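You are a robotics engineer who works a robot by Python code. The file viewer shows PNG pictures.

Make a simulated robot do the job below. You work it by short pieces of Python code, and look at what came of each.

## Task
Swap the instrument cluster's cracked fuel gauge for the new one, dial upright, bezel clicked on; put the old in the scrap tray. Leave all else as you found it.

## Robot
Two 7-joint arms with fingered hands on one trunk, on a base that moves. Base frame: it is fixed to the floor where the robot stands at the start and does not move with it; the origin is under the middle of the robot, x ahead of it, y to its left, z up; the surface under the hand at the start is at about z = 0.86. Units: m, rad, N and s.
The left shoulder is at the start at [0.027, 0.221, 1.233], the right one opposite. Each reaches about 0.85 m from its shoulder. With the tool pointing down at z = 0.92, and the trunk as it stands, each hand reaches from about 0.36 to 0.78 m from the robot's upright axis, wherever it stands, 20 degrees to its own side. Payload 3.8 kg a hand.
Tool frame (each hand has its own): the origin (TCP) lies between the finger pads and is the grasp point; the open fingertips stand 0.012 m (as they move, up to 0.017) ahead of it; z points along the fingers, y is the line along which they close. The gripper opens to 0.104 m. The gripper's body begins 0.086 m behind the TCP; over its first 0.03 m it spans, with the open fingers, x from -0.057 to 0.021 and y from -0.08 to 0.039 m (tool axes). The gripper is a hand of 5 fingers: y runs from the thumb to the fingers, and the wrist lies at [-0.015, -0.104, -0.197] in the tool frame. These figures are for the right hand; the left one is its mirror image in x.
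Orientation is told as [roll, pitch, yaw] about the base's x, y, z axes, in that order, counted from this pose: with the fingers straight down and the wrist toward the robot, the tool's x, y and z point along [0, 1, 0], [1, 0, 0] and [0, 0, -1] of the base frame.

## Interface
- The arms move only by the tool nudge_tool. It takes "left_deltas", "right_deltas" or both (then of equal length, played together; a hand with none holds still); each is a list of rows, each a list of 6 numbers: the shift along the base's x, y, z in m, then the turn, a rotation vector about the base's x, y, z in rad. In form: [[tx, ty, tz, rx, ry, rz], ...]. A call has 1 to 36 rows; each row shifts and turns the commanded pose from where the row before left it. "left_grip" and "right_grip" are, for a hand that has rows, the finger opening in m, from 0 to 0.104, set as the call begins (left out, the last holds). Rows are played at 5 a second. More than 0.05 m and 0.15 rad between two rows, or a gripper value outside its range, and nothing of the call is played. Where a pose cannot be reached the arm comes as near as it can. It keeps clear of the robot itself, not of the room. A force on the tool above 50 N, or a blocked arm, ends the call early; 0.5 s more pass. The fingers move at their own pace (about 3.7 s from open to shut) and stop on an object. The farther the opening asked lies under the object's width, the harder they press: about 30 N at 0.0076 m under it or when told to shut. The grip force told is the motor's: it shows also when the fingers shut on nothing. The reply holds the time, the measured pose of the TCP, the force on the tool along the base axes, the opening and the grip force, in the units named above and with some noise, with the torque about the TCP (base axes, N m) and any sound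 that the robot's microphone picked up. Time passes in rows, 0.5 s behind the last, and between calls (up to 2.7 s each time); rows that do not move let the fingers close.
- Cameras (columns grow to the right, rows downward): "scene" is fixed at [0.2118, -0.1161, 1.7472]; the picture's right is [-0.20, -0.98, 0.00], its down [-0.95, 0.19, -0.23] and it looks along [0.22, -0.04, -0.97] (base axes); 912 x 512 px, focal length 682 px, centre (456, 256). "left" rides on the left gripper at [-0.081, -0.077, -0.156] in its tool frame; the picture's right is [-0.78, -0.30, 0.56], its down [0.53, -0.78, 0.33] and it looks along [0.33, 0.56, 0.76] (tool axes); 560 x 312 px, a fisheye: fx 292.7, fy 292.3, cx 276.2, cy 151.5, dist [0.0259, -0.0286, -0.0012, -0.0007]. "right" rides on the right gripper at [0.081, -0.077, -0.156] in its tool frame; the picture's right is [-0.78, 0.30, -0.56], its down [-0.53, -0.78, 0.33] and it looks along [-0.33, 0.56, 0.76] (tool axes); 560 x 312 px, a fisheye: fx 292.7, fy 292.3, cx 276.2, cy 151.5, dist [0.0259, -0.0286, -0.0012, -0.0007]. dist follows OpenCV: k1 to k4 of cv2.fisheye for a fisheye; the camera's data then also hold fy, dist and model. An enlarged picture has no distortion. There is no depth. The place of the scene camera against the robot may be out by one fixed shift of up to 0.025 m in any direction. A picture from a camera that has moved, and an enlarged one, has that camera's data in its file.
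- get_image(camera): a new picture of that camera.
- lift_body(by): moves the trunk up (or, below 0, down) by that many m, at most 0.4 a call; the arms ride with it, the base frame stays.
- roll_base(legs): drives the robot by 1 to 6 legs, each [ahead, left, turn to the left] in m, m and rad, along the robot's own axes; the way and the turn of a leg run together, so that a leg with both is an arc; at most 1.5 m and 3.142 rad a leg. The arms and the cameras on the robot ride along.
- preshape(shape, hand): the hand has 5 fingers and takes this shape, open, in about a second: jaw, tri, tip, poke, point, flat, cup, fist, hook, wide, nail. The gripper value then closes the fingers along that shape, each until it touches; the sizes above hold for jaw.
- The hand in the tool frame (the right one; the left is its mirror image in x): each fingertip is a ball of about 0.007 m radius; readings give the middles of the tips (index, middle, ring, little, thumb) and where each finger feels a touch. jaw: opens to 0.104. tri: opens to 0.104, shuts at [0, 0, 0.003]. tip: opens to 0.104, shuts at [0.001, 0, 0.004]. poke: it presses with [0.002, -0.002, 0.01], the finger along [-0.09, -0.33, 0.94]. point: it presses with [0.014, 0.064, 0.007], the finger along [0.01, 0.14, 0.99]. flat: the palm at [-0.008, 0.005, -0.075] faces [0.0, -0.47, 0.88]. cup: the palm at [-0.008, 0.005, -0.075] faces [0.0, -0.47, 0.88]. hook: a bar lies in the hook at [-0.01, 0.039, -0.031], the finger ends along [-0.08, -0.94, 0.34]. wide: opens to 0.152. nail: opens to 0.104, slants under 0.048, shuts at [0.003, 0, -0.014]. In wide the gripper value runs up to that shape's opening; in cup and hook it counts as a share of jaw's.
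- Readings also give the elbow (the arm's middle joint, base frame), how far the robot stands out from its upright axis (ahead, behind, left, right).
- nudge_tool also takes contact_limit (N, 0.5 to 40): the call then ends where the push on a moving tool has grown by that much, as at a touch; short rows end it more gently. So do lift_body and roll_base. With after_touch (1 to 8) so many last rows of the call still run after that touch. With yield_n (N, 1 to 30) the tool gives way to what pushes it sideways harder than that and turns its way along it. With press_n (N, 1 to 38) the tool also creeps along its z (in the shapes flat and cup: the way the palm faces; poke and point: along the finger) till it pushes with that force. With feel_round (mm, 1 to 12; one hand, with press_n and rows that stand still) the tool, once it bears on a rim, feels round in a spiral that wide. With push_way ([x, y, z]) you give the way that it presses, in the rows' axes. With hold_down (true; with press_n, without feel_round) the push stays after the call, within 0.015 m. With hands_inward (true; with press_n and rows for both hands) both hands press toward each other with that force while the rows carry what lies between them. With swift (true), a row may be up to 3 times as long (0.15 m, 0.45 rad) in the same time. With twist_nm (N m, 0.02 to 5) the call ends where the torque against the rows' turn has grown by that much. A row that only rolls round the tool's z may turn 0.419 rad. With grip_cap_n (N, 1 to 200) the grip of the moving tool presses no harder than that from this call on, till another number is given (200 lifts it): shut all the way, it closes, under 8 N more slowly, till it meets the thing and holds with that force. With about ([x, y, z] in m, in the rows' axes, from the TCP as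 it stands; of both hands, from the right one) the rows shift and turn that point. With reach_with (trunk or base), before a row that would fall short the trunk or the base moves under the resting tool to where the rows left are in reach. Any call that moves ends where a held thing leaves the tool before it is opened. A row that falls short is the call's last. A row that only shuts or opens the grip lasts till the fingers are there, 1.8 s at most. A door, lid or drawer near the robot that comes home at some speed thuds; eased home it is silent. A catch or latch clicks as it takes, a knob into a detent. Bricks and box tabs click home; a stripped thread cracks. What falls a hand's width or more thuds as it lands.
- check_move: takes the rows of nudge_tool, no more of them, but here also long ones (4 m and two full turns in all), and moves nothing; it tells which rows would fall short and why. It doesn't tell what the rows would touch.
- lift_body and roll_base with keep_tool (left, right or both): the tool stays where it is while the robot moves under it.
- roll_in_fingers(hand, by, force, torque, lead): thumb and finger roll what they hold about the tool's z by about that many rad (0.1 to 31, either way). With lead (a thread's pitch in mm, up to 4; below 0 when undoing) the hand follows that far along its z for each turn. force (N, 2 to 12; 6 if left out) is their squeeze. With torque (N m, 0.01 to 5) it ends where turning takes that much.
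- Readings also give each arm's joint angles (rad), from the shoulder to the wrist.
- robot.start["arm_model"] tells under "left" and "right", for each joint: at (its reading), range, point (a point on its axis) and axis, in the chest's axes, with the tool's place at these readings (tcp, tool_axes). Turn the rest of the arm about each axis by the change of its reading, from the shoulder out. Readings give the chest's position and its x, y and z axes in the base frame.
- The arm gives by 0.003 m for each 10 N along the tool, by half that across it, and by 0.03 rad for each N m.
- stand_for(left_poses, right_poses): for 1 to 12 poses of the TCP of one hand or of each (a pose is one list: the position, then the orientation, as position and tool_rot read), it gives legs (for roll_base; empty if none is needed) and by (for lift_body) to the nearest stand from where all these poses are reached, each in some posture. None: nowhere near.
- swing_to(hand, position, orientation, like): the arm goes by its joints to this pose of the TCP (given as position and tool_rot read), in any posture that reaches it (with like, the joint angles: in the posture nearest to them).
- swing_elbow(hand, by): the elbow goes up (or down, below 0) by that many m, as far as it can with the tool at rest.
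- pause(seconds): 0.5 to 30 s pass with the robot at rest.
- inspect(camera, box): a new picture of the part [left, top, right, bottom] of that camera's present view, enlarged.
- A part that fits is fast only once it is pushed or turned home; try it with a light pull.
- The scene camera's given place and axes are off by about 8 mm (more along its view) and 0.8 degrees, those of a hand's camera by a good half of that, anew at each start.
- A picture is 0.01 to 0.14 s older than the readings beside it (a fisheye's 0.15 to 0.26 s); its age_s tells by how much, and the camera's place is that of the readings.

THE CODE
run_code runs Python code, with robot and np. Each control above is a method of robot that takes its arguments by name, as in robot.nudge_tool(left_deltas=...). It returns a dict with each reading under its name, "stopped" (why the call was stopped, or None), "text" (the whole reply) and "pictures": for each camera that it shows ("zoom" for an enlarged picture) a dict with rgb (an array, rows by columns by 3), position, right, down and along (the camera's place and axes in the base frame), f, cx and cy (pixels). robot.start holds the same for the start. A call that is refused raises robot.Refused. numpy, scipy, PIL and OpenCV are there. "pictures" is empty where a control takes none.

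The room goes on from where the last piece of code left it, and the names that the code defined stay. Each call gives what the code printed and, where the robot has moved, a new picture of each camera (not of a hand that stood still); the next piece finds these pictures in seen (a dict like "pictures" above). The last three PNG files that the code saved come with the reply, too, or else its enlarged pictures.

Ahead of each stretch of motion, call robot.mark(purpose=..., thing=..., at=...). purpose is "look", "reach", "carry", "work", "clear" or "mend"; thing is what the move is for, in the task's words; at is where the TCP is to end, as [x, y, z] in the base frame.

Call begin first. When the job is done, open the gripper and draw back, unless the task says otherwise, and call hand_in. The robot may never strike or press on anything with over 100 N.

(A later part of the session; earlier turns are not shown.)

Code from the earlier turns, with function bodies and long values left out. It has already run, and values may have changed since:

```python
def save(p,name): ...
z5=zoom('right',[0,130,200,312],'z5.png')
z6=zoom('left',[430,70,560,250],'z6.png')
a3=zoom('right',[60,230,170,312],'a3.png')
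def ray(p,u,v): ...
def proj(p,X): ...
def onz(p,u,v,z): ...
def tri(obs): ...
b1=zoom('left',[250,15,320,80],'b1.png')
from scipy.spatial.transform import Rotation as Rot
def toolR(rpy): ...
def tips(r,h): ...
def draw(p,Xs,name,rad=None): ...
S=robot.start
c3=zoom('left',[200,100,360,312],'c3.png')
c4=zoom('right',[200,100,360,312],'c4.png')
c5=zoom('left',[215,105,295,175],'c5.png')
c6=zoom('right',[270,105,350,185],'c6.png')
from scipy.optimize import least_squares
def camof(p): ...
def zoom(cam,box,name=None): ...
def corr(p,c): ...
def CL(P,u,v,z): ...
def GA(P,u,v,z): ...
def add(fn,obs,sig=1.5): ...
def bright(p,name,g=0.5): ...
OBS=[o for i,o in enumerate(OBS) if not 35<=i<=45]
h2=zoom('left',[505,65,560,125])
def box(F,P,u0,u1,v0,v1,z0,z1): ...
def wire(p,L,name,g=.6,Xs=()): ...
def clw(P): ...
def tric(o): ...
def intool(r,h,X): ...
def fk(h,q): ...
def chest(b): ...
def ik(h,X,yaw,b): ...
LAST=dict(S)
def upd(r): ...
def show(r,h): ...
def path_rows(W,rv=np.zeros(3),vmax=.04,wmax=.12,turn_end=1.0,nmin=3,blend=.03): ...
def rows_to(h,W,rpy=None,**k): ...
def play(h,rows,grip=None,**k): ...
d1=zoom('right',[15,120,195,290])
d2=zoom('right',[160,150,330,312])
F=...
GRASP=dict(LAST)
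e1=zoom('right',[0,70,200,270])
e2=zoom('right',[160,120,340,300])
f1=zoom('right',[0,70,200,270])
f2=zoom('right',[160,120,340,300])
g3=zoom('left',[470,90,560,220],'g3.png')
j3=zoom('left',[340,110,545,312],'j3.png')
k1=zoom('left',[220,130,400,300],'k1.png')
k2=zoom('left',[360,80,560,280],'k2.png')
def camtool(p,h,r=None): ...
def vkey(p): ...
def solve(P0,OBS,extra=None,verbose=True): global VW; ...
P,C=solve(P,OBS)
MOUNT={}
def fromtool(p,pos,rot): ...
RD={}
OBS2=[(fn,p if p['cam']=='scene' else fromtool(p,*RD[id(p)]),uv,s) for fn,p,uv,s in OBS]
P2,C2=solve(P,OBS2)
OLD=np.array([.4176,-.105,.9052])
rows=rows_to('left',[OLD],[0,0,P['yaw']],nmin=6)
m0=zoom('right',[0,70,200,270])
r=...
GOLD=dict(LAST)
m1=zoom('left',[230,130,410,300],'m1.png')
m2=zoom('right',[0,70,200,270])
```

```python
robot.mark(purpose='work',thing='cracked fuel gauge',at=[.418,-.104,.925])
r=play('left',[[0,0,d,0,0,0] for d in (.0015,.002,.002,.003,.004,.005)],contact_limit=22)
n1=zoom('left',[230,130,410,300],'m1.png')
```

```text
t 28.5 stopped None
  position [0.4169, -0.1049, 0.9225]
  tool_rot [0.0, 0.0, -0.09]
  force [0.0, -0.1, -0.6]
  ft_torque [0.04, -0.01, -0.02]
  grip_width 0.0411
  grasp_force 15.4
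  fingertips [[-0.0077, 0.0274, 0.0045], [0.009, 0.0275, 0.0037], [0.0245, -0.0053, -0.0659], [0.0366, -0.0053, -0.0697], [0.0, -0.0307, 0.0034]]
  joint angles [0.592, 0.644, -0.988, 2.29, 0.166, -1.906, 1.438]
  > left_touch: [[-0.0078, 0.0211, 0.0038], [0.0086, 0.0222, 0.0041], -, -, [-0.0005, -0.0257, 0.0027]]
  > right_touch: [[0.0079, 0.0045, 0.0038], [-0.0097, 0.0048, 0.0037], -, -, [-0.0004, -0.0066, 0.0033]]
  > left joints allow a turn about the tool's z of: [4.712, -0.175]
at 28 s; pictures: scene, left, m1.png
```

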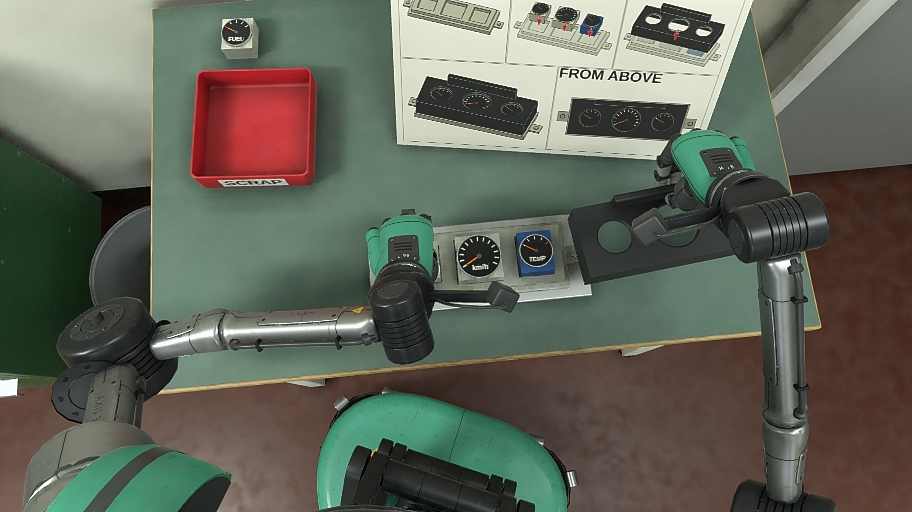

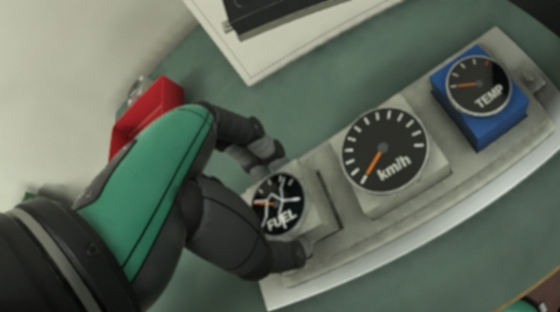

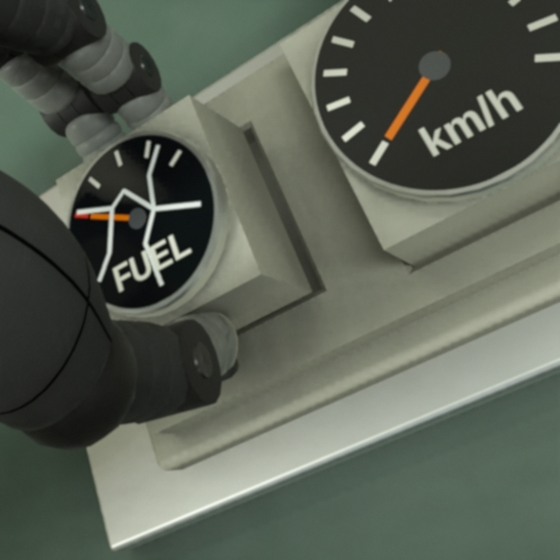

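```python
TR_=np.array([.666,.090,.886])
robot.mark(purpose='carry',thing='cracked fuel gauge',at=list(map(float,TR_)))
rows=rows_to('left',[[.42,-.10,.962],[.666,.09,.962],TR_+[0,0,.012]],[0,0,P['gyaw']],vmax=.04,blend=.035)
ck=robot.check_move(left_deltas=rows);print(ck['text'])
if ck['text'].startswith('every row'):
    r=play('left',rows)
    if not r['stopped']:
        r=play('left',[[0,0,-.002,0,0,0]]*10,contact_limit=3)
    o1=zoom('scene',[365,220,465,320],'g1.png')
    o2=zoom('left',[200,60,440,300],'m1.png')
```

```text
every row is in reach
left fingertips at the last pose, as now bent (base frame): [[0.692, 0.079, 0.895], [0.695, 0.096, 0.895], [0.666, 0.116, 0.964], [0.667, 0.128, 0.969], [0.636, 0.096, 0.896]]
t 32.3 stopped None
  position [0.6672, 0.0915, 0.8978]
  tool_rot [0.0, 0.004, -0.156]
  force [-0.1, -0.1, -0.4]
  ft_torque [-0.01, 0.01, -0.01]
  grip_width 0.0409
  grasp_force 15.2
  fingertips [[-0.0077, 0.0274, 0.0045], [0.009, 0.0275, 0.0037], [0.0245, -0.0053, -0.0659], [0.0366, -0.0053, -0.0697], [0.0, -0.0307, 0.0034]]
  joint angles [0.438, 1.178, -0.553, 1.791, 0.696, -1.066, 0.892]
  > left_touch: [[-0.0082, 0.0217, 0.0033], [0.0092, 0.0218, 0.0034], -, -, [0.0003, -0.0255, 0.0036]]
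  > right_touch: [[0.0085, 0.0051, 0.0045], [-0.0089, 0.0044, 0.0039], -, -, [0.0016, -0.0059, 0.0034]]
  > left joints allow a turn about the tool's z of: [2.443, -2.618]
t 34.4 stopped stopped in row 8 (left hand): the force on the tool changed by as much as was asked; the commanded pose now lies on the row's line, as far along as the tool got
  position [0.6681, 0.0904, 0.8864]
  tool_rot [0.0, 0.004, -0.156]
  force [-0.1, -1.4, 0.1]
  ft_torque [-0.01, -0.02, 0.02]
  grip_width 0.0409
  grasp_force 14.3
  fingertips [[-0.0077, 0.0274, 0.0045], [0.009, 0.0275, 0.0037], [0.0245, -0.0037, -0.0648], [0.0367, -0.0057, -0.0711], [0.0, -0.0307, 0.0034]]
  joint angles [0.428, 1.164, -0.562, 1.775, 0.677, -1.047, 0.897]
  > left_touch: [[-0.0082, 0.022, 0.0033], [0.0086, 0.0222, 0.0037], -, -, [0.0004, -0.0255, 0.0035]]
  > right_touch: [[0.0087, 0.0035, 0.0033], [-0.0094, 0.0042, 0.0032], -, -, [0.0008, -0.0056, 0.0027]]
  > left joints allow a turn about the tool's z of: [2.269, -2.618]
  > stopped in row 8 (left hand): the force on the tool changed by as much as was asked; the commanded pose now lies on the row's line, as far along as the tool got
at 34 s; pictures: scene, left, g1.png, m1.png
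```

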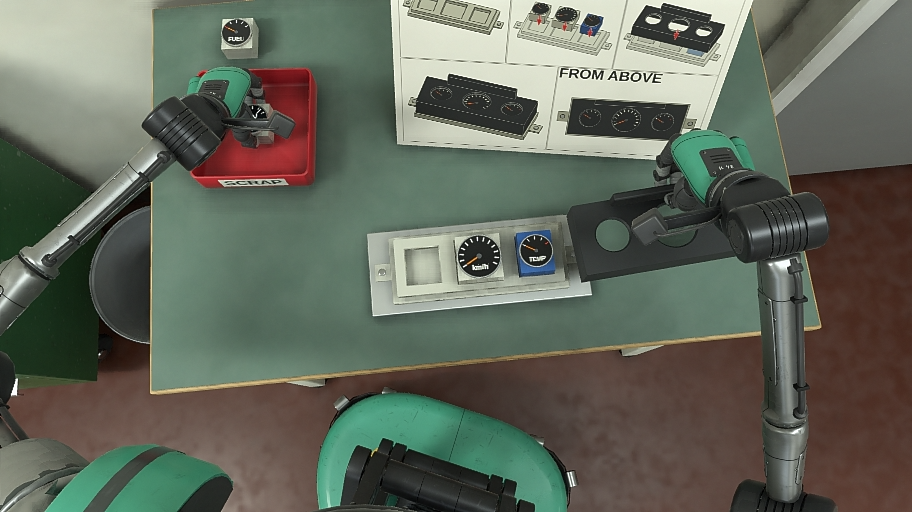

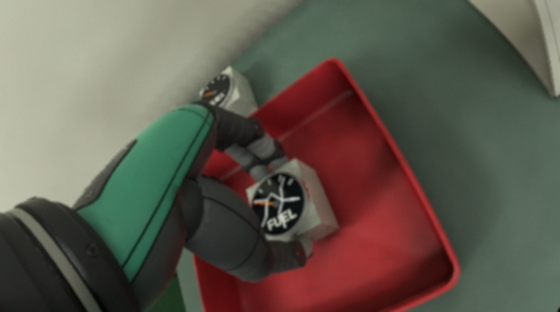

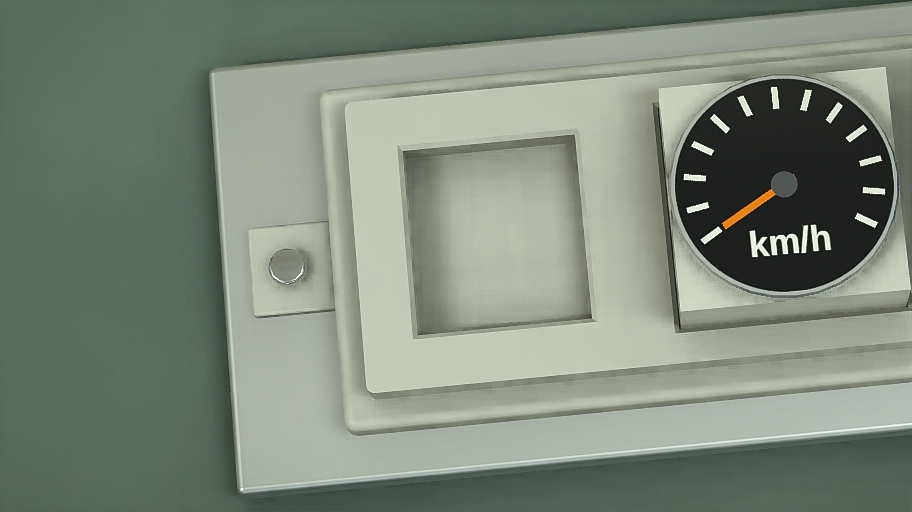

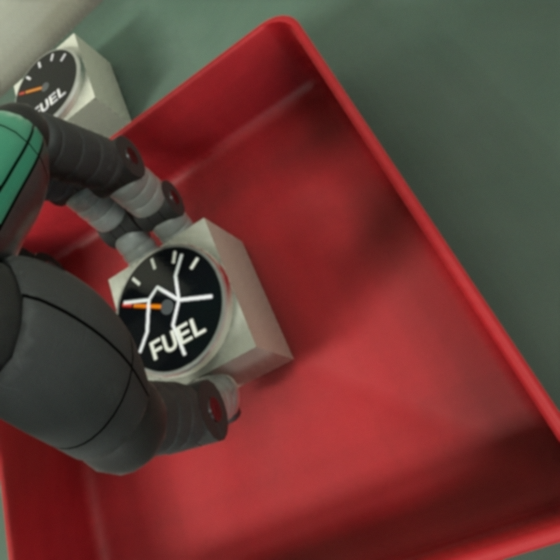

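```python
add(F['kFL'],[(o1,398,146)],1);add(F['kFR'],[(o1,579,128.5)],1);add(F['kNL'],[(o1,414,338.5)],1);add(F['kNR'],[(o1,597,321)],1)
add(F['spd'],[(m1,420,48),(n1,434,66)],1);add(F['kNR'],[(m1,306,289),(n1,327,292)],1.5);add(F['kFR'],[(m1,230,111),(n1,249,122)],1.5);add(F['pNL'],[(m1,84,559),(n1,112,549)],1.5)
for n,(a,b) in dict(FL=(-1,1),NL=(-1,-1),FR=(1,1),NR=(1,-1)).items():
    F['g'+n]=lambda P,a=a,b=b:GA(P,a*P['gh'],b*P['gv'],P['gz'])
    F['gb'+n]=lambda P,a=a,b=b:GA(P,a*P['gh'],b*P['gv'],P['zt'])
F['ghub']=lambda P:GA(P,0,0,P['gdz'])
add(F['ghub'],[(o2,44,88)],1.5);add(F['gFR'],[(o2,75,33)],1.5)
P,C=solve(P,OBS,verbose=False)
NEW=GA(P,0,0,P['gz']-.004);print(NEW,P['gyaw'],P['zt'])
robot.mark(purpose='clear',thing='cracked fuel gauge',at=[.668,.09,.935])
r=play('left',[[0]*6],grip=.064)
if r['left_grip_width']>.055:
    robot.mark(purpose='reach',thing='new fuel gauge',at=list(map(float,NEW)))
    p=np.array(LAST['left_position'])
    r=play('left',rows_to('left',[[p[0],p[1],.94],[NEW[0],NEW[1],.94],NEW+[0,0,.038]],[0,0,P['gyaw']],vmax=.035,blend=.02))
    p1=zoom('left',[230,130,410,300],'m1.png')
    p2=zoom('scene',[170,0,330,200],'g1.png')
    q=corr(p1,C['left'])
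    for n in ('ghub','gFL','gFR','gNR','gNL','gbFR','gbNR'): print(n,proj(q,F[n](P)))
```

```text
[0.8065 0.0971 0.8835] -0.15313768387942714 0.8592991845837393
t 35.9 stopped None
  position [0.6678, 0.0902, 0.8861]
  tool_rot [0.0, 0.004, -0.156]
  force [0.3, 0.2, -0.7]
  ft_torque [0.01, 0.0, 0.01]
  grip_width 0.0651
  grasp_force 0.1
  fingertips [[-0.009, 0.0383, 0.004], [0.0076, 0.0395, 0.005], [0.0245, -0.0062, -0.056], [0.0359, -0.0083, -0.0637], [0.0005, -0.0401, 0.0026]]
  joint angles [0.426, 1.164, -0.562, 1.777, 0.675, -1.047, 0.897]
  > left_mean force: [-0.01, 0.01, 0.06]
  > right_mean force: [0.01, 0.1, -0.68]
  > right_touch: [[0.0092, 0.0044, 0.0035], [-0.0093, 0.0056, 0.0044], -, -, [0.0015, -0.0046, 0.0034]]
  > left joints allow a turn about the tool's z of: [2.269, -2.618]
t 38.2 stopped None
  position [0.8048, 0.0966, 0.9246]
  tool_rot [0.0, -0.002, -0.15]
  force [0.3, 0.2, -0.8]
  ft_torque [-0.02, -0.03, -0.04]
  grip_width 0.0652
  grasp_force 0.1
  fingertips [[-0.009, 0.0383, 0.004], [0.0076, 0.0395, 0.005], [0.0252, -0.0065, -0.0561], [0.0358, -0.0082, -0.0626], [0.0005, -0.0401, 0.0026]]
  joint angles [0.885, 0.829, -0.592, 1.1, 0.735, -1.051, 0.4]
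  > right_touch: [[0.009, 0.0037, 0.0031], [-0.0094, 0.0041, 0.0043], -, -, [0.0017, -0.0054, 0.0028]]
  > left joints allow a turn about the tool's z of: [0.873, -1.222]
ghub [216.5854 245.6959]
gFL [138.8662 210.5735]
gFR [257.6072 138.7461]
gNR [327.7497 294.2434]
gNL [189.2752 364.098 ]
gbFR [297.3768 163.2519]
gbNR [365.5704 306.7157]
at 38 s; pictures: scene, left, m1.png, g1.png
```

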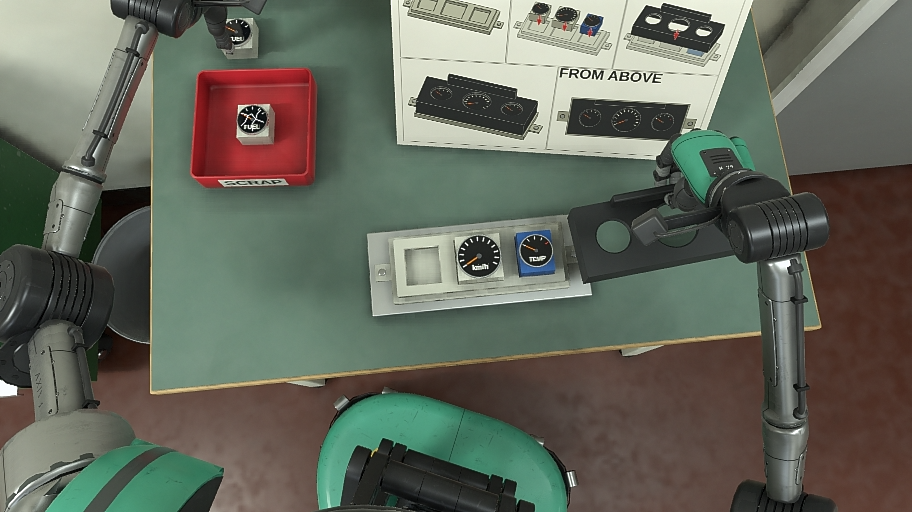

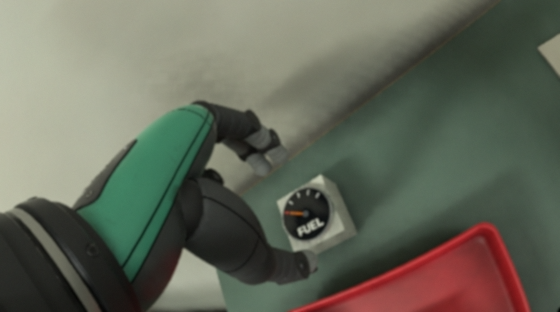

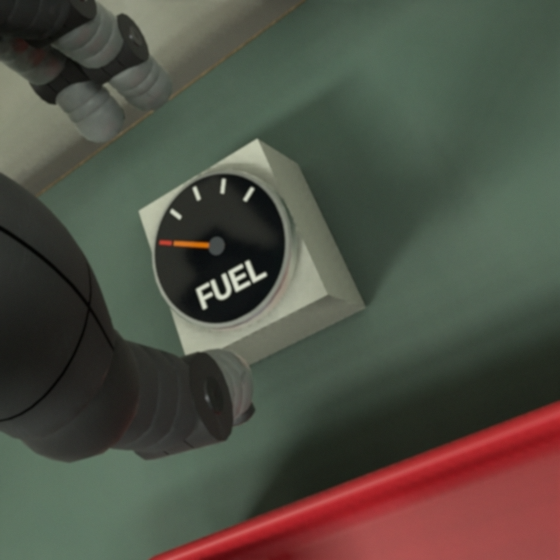

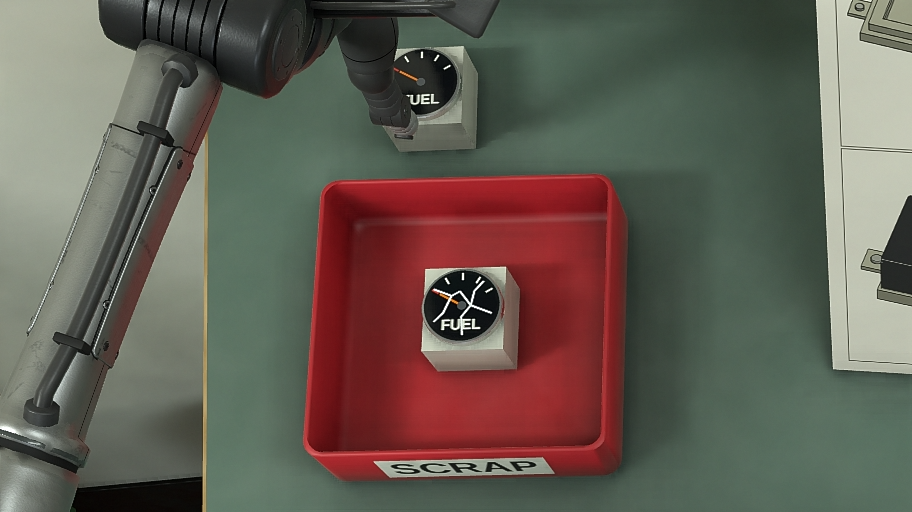

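```python
def cc_(p): return corr(p,C[p['cam']])
def fitpose(model,obs,x0,tiltsig=.05):
    # model: name->local xyz (x=far, y=left, z=up); obs: (name,pic,u,v)
    cams={id(o[1]):cc_(o[1]) for o in obs}
    def f(x):
        R=Rot.from_euler('xyz',x[3:]).as_matrix()
        return np.r_[np.concatenate([proj(cams[id(p)],x[:3]+R@model[n])-(u,v) for n,p,u,v in obs]),x[3:5]/tiltsig]
    s=least_squares(f,x0,x_scale=.01);return s.x,np.abs(s.fun[:-2]).max()
gh,gv,gH=P['gh'],P['gv'],P['gz']-P['zt']
GM=dict(hub=np.array([0,0,.0045]))
for n,(a,b) in dict(FL=(-1,1),NL=(-1,-1),FR=(1,1),NR=(1,-1)).items(): GM[n]=np.array([b*gv,-a*gh,0]);GM['b'+n]=np.array([b*gv,-a*gh,-gH])
xn,e=fitpose(GM,[('hub',p1,217,245.5),('FL',p1,139,211),('FR',p1,258,139),('NR',p1,328,294),('bFR',p1,297,164),('bNR',p1,366,307)],np.r_[NEW,0,0,P['gyaw']],.003);print('new',xn,e)
xo,e=fitpose(GM,[('hub',n1,137.5,217.5),('FL',n1,57,180),('FR',n1,191,96),('NR',n1,260,274),('bFR',n1,244,130),('bNR',n1,313,292)],np.r_[OLD,0,0,P['yaw']],.003);print('old',xo,e)
rel_old=Rot.from_euler('z',-GOLD['left_tool_rot'][2]).apply(xo[:3]-n1['position'])
d=xn[:3]-Rot.from_euler('z',LAST['left_tool_rot'][2]).apply(rel_old)-p1['position'];print(d,NEW-LAST['left_position'])
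d=(d+[0,0,-.001]+NEW-LAST['left_position'])/2
if np.linalg.norm(d-(NEW-LAST['left_position']))<.004:
    r=play('left',path_rows([np.zeros(3),d],nmin=7),grip=.06,contact_limit=4)
    if not r['stopped']:
        r=play('left',[[0]*6]*2,grip=0.0,grip_cap_n=15)
    q1=zoom('left',[230,130,410,300],'m1.png')
```

```text
new [ 0.8065  0.0972  0.8872  0.0006  0.0005 -0.151 ] 0.434199871028369
old [ 0.4178 -0.1035  0.9273  0.0005  0.0029 -0.1041] 1.6799847431293244
[ 0.0015  0.0006 -0.0406] [ 0.0017  0.0005 -0.0411]
t 40.5 stopped None
  position [0.8065, 0.0977, 0.8803]
  tool_rot [0.0, -0.001, -0.15]
  force [-0.5, -0.5, 0.5]
  ft_torque [0.03, -0.02, 0.0]
  grip_width 0.0607
  grasp_force 0.1
  fingertips [[-0.0092, 0.0375, 0.0041], [0.0097, 0.0371, 0.0036], [0.0236, -0.0066, -0.0553], [0.0358, -0.0082, -0.0626], [0.0001, -0.0383, 0.0035]]
  joint angles [0.855, 0.78, -0.6, 1.007, 0.716, -0.955, 0.38]
  > right_touch: [[0.0094, 0.0032, 0.0041], [-0.0088, 0.0054, 0.0042], -, -, [0.0006, -0.0047, 0.0032]]
  > left joints allow a turn about the tool's z of: [0.698, -1.047]
t 42.2 stopped None
  position [0.8065, 0.0982, 0.8806]
  tool_rot [0.0, -0.002, -0.15]
  force [0.4, 0.3, -0.6]
  ft_torque [0.03, 0.0, 0.0]
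  grip_width 0.041
  grasp_force 15.1
  fingertips [[-0.0093, 0.0271, 0.0037], [0.0085, 0.027, 0.004], [0.0257, -0.007, -0.0623], [0.0358, -0.0076, -0.068], [-0.0001, -0.0314, 0.0029]]
  joint angles [0.853, 0.782, -0.599, 1.009, 0.716, -0.955, 0.382]
  > left_mean force: [-0.03, 0.01, -0.04]
  > left_touch: [[-0.0088, 0.0217, 0.0042], [0.0078, 0.0225, 0.0035], -, -, [-0.0002, -0.0255, 0.0027]]
  > right_mean force: [-0.09, 0.14, -0.92]
  > right_touch: [[0.0089, 0.004, 0.0041], [-0.0085, 0.0055, 0.0046], -, -, [0.0008, -0.005, 0.0027]]
  > left joints allow a turn about the tool's z of: [0.698, -1.047]
at 42 s; pictures: scene, left, m1.png
```

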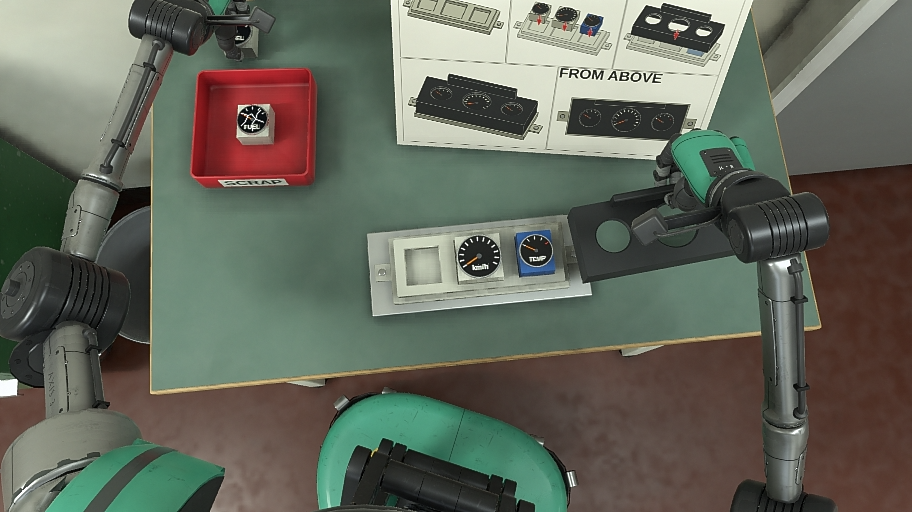

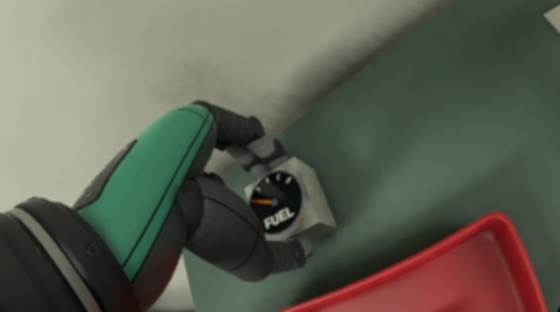

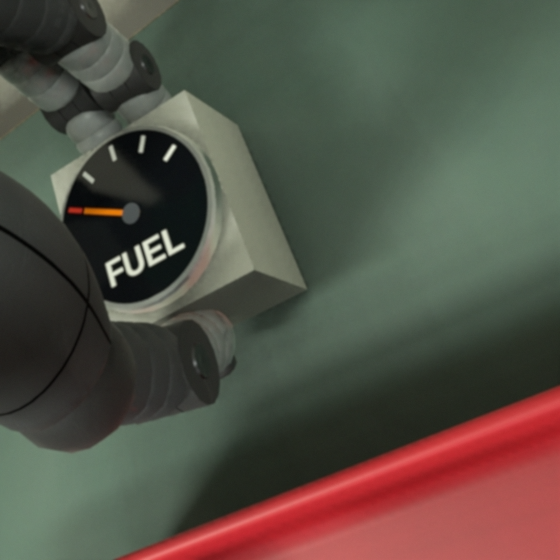

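```python
robot.mark(purpose='carry',thing='new fuel gauge',at=[.4178,-.1048,.904])
p=np.array(LAST['left_position'])
rows=rows_to('left',[[p[0],p[1],.958],[.4178,-.1045,.958],[.4178,-.1045,.921]],[0,0,-.092],vmax=.042,blend=.025)
ck=robot.check_move(left_deltas=rows);print(len(rows),ck['text'])
if ck['text'].startswith('every row'):
    r=play('left',rows)
    s1=zoom('left',[230,130,410,300],'m1.png')
    s2=zoom('left',[275,150,365,255],'m2.png')
    for p in (s1,s2):
        for n in ('spd','kFR','kNR','pNL'): print(n,proj(cc_(p),F[n](P)))
```

```text
20 every row is in reach
left fingertips at the last pose, as now bent (base frame): [[0.444, -0.116, 0.917], [0.446, -0.099, 0.917], [0.413, -0.079, 0.983], [0.413, -0.068, 0.989], [0.387, -0.102, 0.918]]
t 46.6 stopped None
  position [0.4169, -0.1057, 0.921]
  tool_rot [-0.002, 0.001, -0.092]
  force [-0.6, 0.1, -0.8]
  ft_torque [0.01, 0.03, 0.0]
  grip_width 0.0413
  grasp_force 15.3
  fingertips [[-0.0093, 0.0271, 0.0037], [0.0089, 0.0268, 0.0042], [0.0256, -0.0039, -0.0658], [0.0369, -0.0055, -0.0708], [-0.0011, -0.0315, 0.003]]
  joint angles [0.593, 0.644, -0.991, 2.286, 0.166, -1.901, 1.438]
  > left_touch: [[-0.0095, 0.0215, 0.0038], [0.009, 0.0219, 0.0037], -, -, [-0.0008, -0.0259, 0.0034]]
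  > right_touch: [[0.0086, 0.004, 0.0039], [-0.0093, 0.0055, 0.0039], -, -, [0.0002, -0.0054, 0.0027]]
  > left joints allow a turn about the tool's z of: [4.712, -0.175]
spd [436.3038  74.7185]
kFR [254.1995 127.1738]
kNR [329.724  294.8424]
pNL [118.3349 549.4367]
spd [602.5603   6.709 ]
kFR [265.5896 103.7736]
kNR [405.3422 414.0323]
pNL [ 14.182  885.1402]
at 47 s; pictures: scene, left, m1.png, m2.png
```

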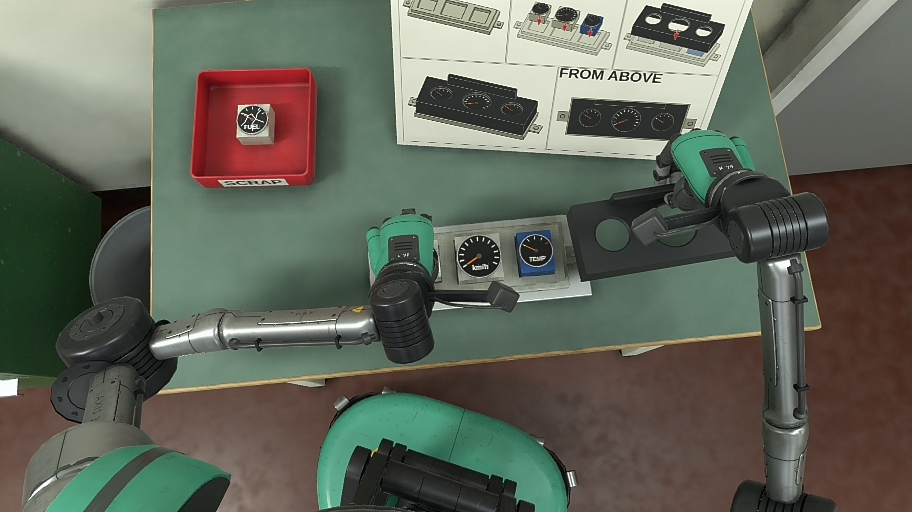

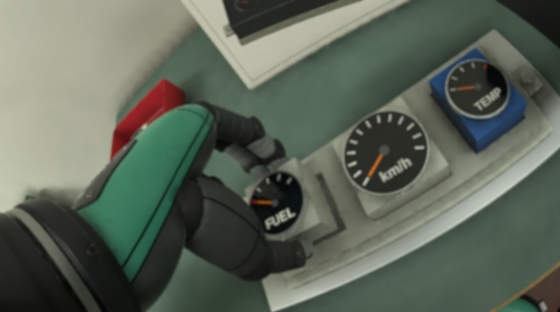

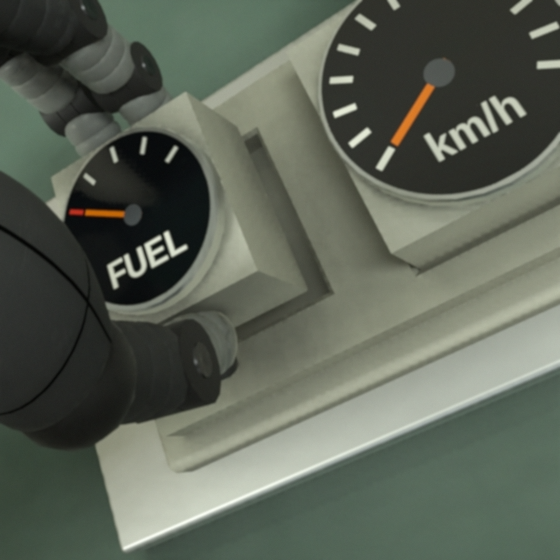

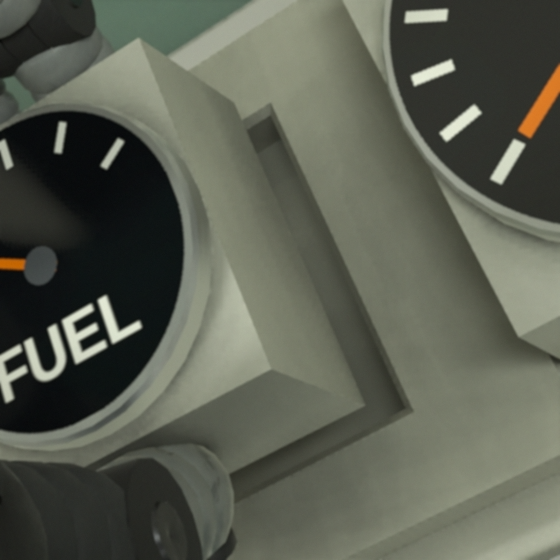

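```python
def loc(n):
    return Rot.from_euler('z',-P['yaw']).apply(F[n](P)-CL(P,P['k0'],0,P['dz']))
KM={n:loc(n) for n in F if not n.startswith('g')}
x0=np.r_[CL(P,P['k0'],0,P['dz']),0,0,P['yaw']]
xk,e=fitpose(KM,[('spd',s1,439,72.5),('kFR',s2,271,102),('kNR',s2,413,410),('pNL',s1,123,551)],x0,.002);print('pocket',xk,e)
xg,e=fitpose(GM,[('hub',s2,41,265),('FL',s1,52,176),('FR',s2,140,38),('NR',s2,272,369),('bFR',s2,236,103),('bNR',s2,365,404)],np.r_[OLD,0,0,P['yaw']],.004);print('gauge',xg,e)
print('to go',xk-xg)
xk0,e=fitpose(KM,[('spd',m1,420,48),('kFR',m1,230,111),('kNR',m1,306,289),('pNL',m1,84,559)],x0,.002)
xg0,e2=fitpose(GM,[('hub',m1,136.5,217.5),('FL',m1,56,180),('FR',m1,190,96),('NR',m1,259,274)],np.r_[OLD,0,0,P['yaw']],.004);print('seated old ref',xk0-xg0,e,e2)
```

```text
pocket [ 0.4172 -0.1057  0.8903  0.0003  0.0005 -0.0877] 0.7046619734740034
gauge [ 0.4167 -0.1056  0.9296  0.0092  0.0059 -0.1003] 2.1108333938985027
to go [ 0.0005 -0.0001 -0.0392 -0.0089 -0.0054  0.0126]
seated old ref [-0.0003 -0.0005 -0.0191 -0.0013 -0.0004  0.004 ] 0.915973057375183 1.0580679393165155
at 47 s; pictures: none, as the robot has not moved
```

```python
rows=[[.0003,0,-.003,0,0,.004],[.0003,0,-.003,0,0,.004]]+[[0,0,-.002,0,0,0]]*10
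r=play('left',rows,contact_limit=6)
t1=zoom('left',[230,130,410,300],'m1.png')
t2=zoom('left',[275,150,365,275],'m2.png')
print(t1['position']-s1['position'])
```

```text
t 49.4 stopped stopped in row 11 (left hand): the force on the tool changed by as much as was asked; the commanded pose now lies on the row's line, as far along as the tool got
  position [0.4192, -0.1044, 0.9051]
  tool_rot [-0.002, -0.004, -0.08]
  force [0.2, -0.6, 1.4]
  ft_torque [-0.02, -0.02, -0.02]
  grip_width 0.0413
  grasp_force 15.4
  fingertips [[-0.0093, 0.0271, 0.0037], [0.0089, 0.0268, 0.0042], [0.0256, -0.0039, -0.0658], [0.0369, -0.0055, -0.0708], [-0.0007, -0.0316, 0.0035]]
  joint angles [0.564, 0.649, -1.009, 2.257, 0.127, -1.855, 1.457]
  > left_touch: [[-0.0088, 0.0235, 0.0047], [0.0096, 0.0219, 0.0038], -, -, [-0.0004, -0.0252, 0.0029]]
  > right_touch: [[0.0084, 0.0034, 0.0042], [-0.009, 0.0068, 0.0039], -, -, [0.0003, -0.0047, 0.0031]]
  > left joints allow a turn about the tool's z of: [4.712, -0.175]
  > stopped in row 11 (left hand): the force on the tool changed by as much as was asked; the commanded pose now lies on the row's line, as far along as the tool got
[ 0.0026 -0.0006 -0.019 ]
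at 49 s; pictures: scene, left, m1.png, m2.png
```

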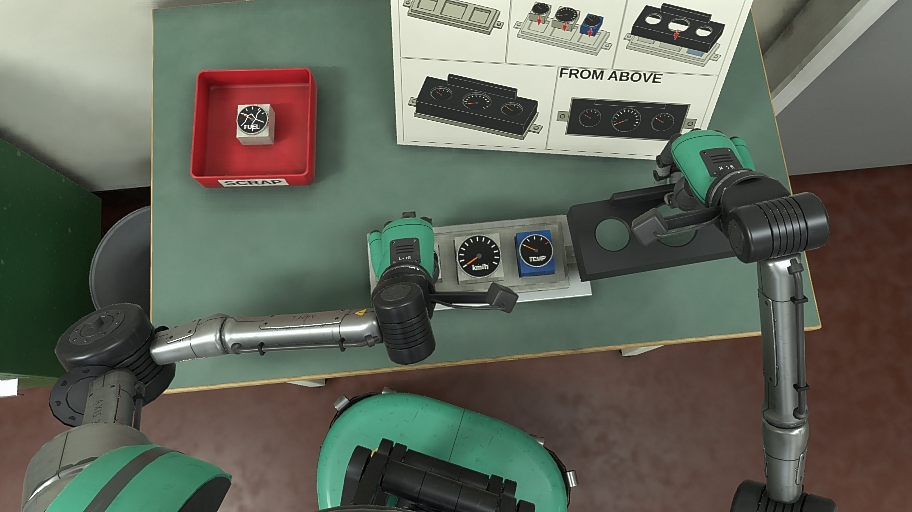

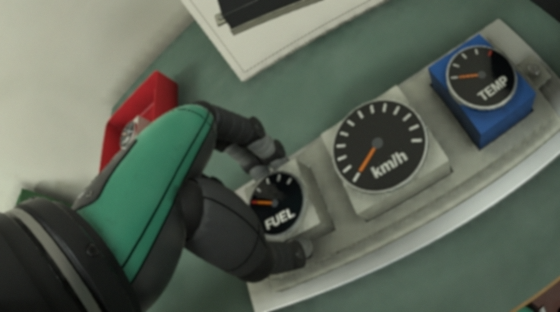

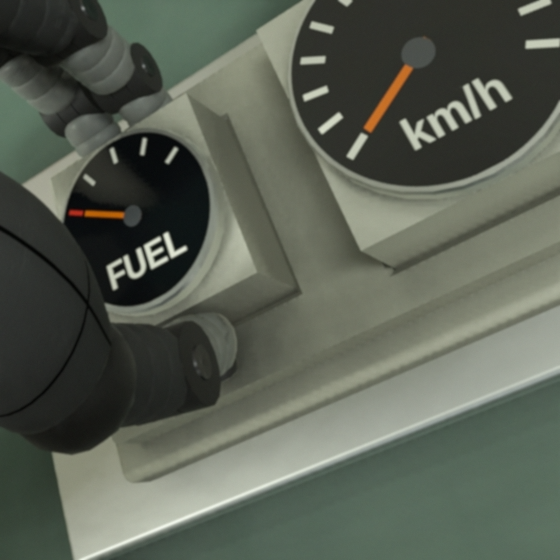

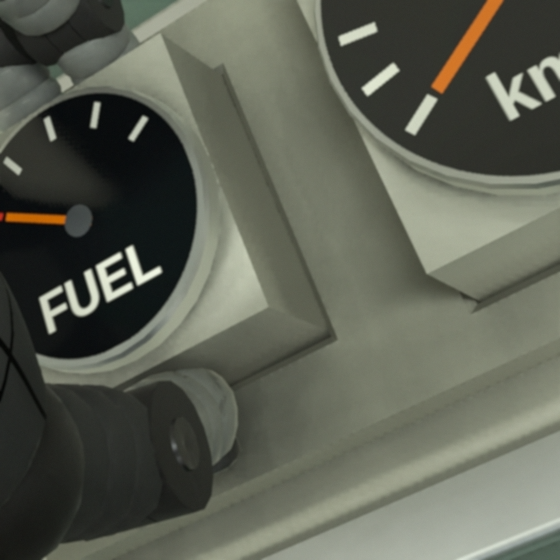

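```python
LP=np.array([.45,.08,.965])
base=dict(seen['left']);base['cam']='left'
for yw in (-.1,-.3,-.5,-.7):
    q=fromtool(base,LP,[0,0,yw]);print(yw,[proj(q,X).round() for X in (CL(P,-P['bu'],-P['bv'],.88),CL(P,-P['bu'],P['bv'],.88),CL(P,-P['bu'],-P['bv'],.96),CL(P,P['bu'],-P['bv'],.88))])
robot.mark(purpose='clear',thing='new fuel gauge',at=list(map(float,LP)))
r=play('left',[[0]*6],grip=.064)
if r['left_grip_width']>.055:
    p=np.array(LAST['left_position'])
    rows=rows_to('left',[[p[0],p[1],.965],LP],None,vmax=.035,blend=.025)
    n=len(rows);w=np.r_[np.zeros(3),np.sin(np.linspace(0,np.pi,n-1))[1:-1]];w/=w.sum()
    for i in range(n): rows[i][5]=float(-.35*w[i])
    ck=robot.check_move(left_deltas=rows);print(ck['text'])
    if ck['text'].startswith('every row'):
        r=play('left',rows)
    u0=zoom('scene',[365,220,465,320],'g1.png')
    u1=zoom('right',[0,70,200,270]);bright(u1,'e1.png',.6)
    u2=zoom('right',[160,120,340,300])
    u3=zoom('scene',[550,165,770,295]);bright(u3,'e3.png',.6)
```

```text
-0.1 [array([511., 190.]), array([454., 109.]), array([533., 157.]), array([628.,  58.])]
-0.3 [array([499., 153.]), array([428.,  91.]), array([512., 106.]), array([589.,   7.])]
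-0.5 [array([479., 122.]), array([401.,  81.]), array([482.,  68.]), array([541., -28.])]
-0.7 [array([455.,  99.]), array([374.,  77.]), array([447.,  41.]), array([489., -49.])]
t 50.9 stopped None
  position [0.4192, -0.1045, 0.9046]
  tool_rot [-0.002, -0.004, -0.08]
  force [-1.0, -0.8, -0.3]
  ft_torque [0.03, -0.04, 0.0]
  grip_width 0.0658
  grasp_force 0.1
  fingertips [[-0.0084, 0.0402, 0.0032], [0.0087, 0.04, 0.0037], [0.0252, -0.007, -0.058], [0.0372, -0.0071, -0.0635], [-0.0004, -0.0398, 0.0034]]
  joint angles [0.564, 0.649, -1.011, 2.255, 0.127, -1.854, 1.457]
  > left_mean force: [-0.11, 0.14, 0.96]
  > right_mean force: [0.17, -0.27, -0.77]
  > right_touch: [[0.0091, 0.0034, 0.0041], [-0.0094, 0.0058, 0.0039], -, -, [0.0007, -0.0047, 0.0022]]
  > left joints allow a turn about the tool's z of: [4.712, -0.175]
left hand would fall short: row 6, 7, 8, 9, 10, 11 (row 6: joint 4 at its end (1 is at the shoulder); short by 0.011 m and 0.017 rad; the last pose is in reach with the trunk moved by 0.1 m; with reach_with the robot looks for a place from which the rows are in reach)
left fingertips at the last pose, as now bent (base frame): [[0.482, 0.055, 0.96], [0.49, 0.071, 0.96], [0.454, 0.106, 1.022], [0.459, 0.117, 1.028], [0.413, 0.097, 0.961]]
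at 51 s; pictures: scene, left, g1.png, e1.png, e3.png
```

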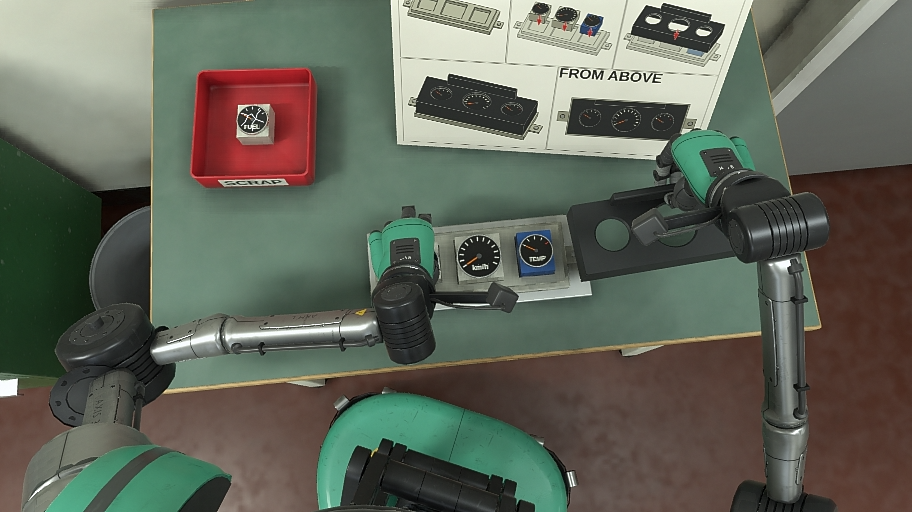

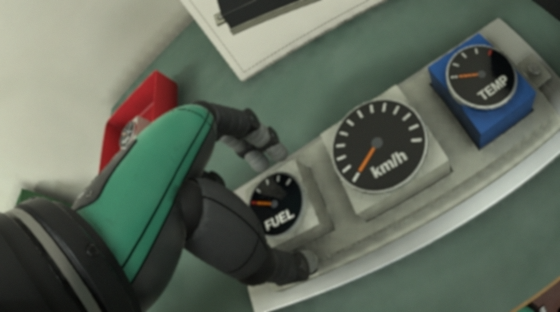

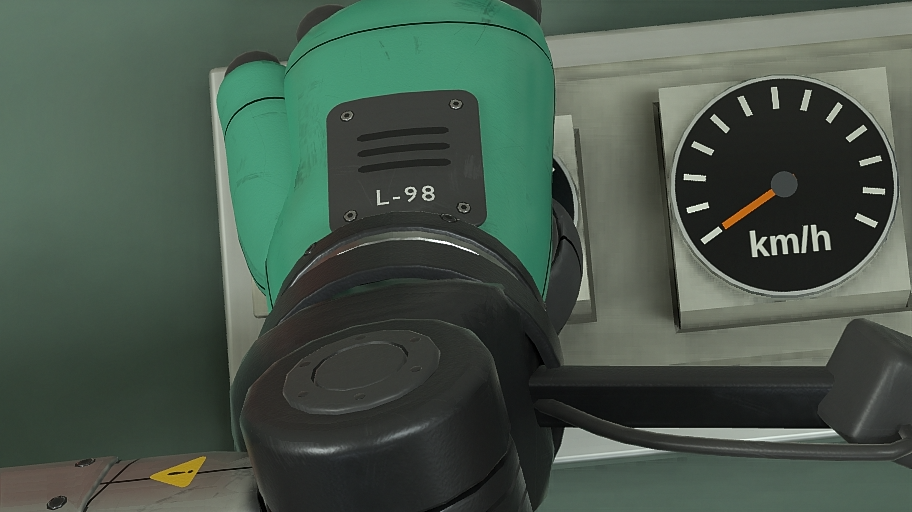

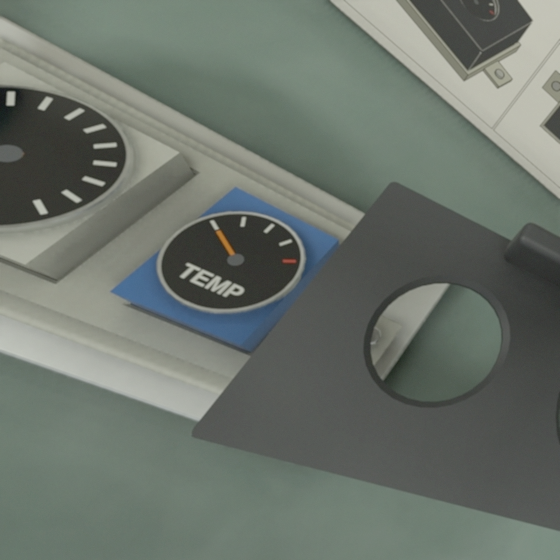

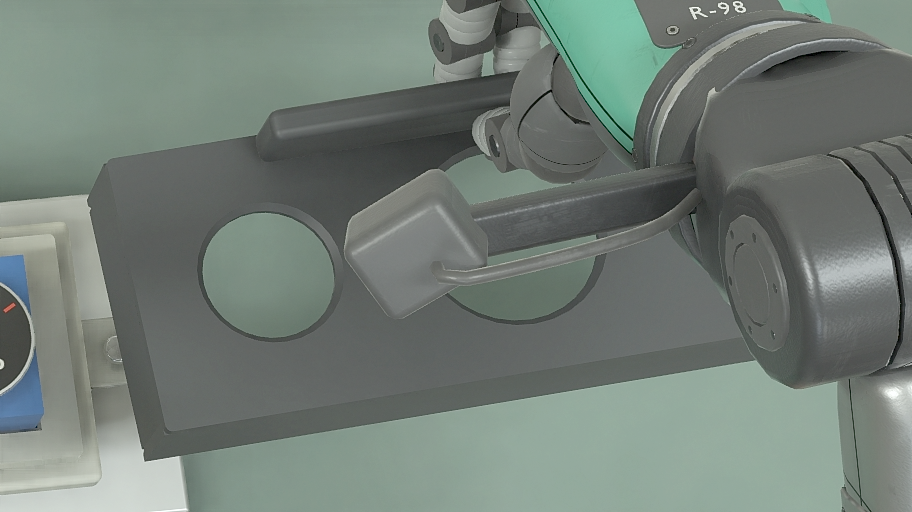

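```python
p=np.array(LAST['left_position'])
for lx in (.485,.50,.52):
    LP=np.array([lx,.085,.965])
    rows=rows_to('left',[[p[0],p[1],.965],LP],None,vmax=.035,blend=.025)
    n=len(rows);w=np.r_[np.zeros(3),np.sin(np.linspace(0,np.pi,n-1))[1:-1]];w/=w.sum()
    for i in range(n): rows[i][5]=float(-.35*w[i])
    ck=robot.check_move(left_deltas=rows);print(lx,ck['text'][:120])
    if ck['text'].startswith('every row'):
        robot.mark(purpose='clear',thing='new fuel gauge',at=list(map(float,LP)))
        r=play('left',rows);break
u0=zoom('scene',[365,220,465,320],'g1.png')
u1=zoom('right',[0,70,200,270]);bright(u1,'e1.png',.6)
u2=zoom('right',[160,120,340,300]);bright(u2,'e2.png',.6)
u3=zoom('scene',[550,165,770,295])
```

```text
0.485 left hand would fall short: row 7, 8, 9 (row 7: joint 4 at its end (1 is at the shoulder); short by 0.021 m and 0.035 ra
0.5 every row is in reach
left fingertips at the last pose, as now bent (base frame): [[0.532, 0.06, 0.96], [0.54, 0.076, 0.
t 53.8 stopped None
  position [0.4992, 0.0838, 0.9642]
  tool_rot [0.002, -0.001, -0.43]
  force [0.1, -0.3, -0.1]
  ft_torque [-0.02, -0.01, 0.0]
  grip_width 0.0652
  grasp_force 0.0
  fingertips [[-0.0091, 0.0386, 0.0036], [0.0092, 0.0385, 0.0039], [0.0248, -0.0069, -0.0542], [0.0373, -0.0087, -0.0617], [-0.0004, -0.0398, 0.0034]]
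  joint angles [0.251, 1.913, -0.583, 2.456, 0.78, -0.747, 1.295]
  > right_touch: [[0.0089, 0.0039, 0.0044], [-0.009, 0.0072, 0.0038], -, -, [0.001, -0.0056, 0.0028]]
  > left joints allow a turn about the tool's z of: [6.283, -1.047]
at 54 s; pictures: scene, left, g1.png, e1.png, e2.png
```

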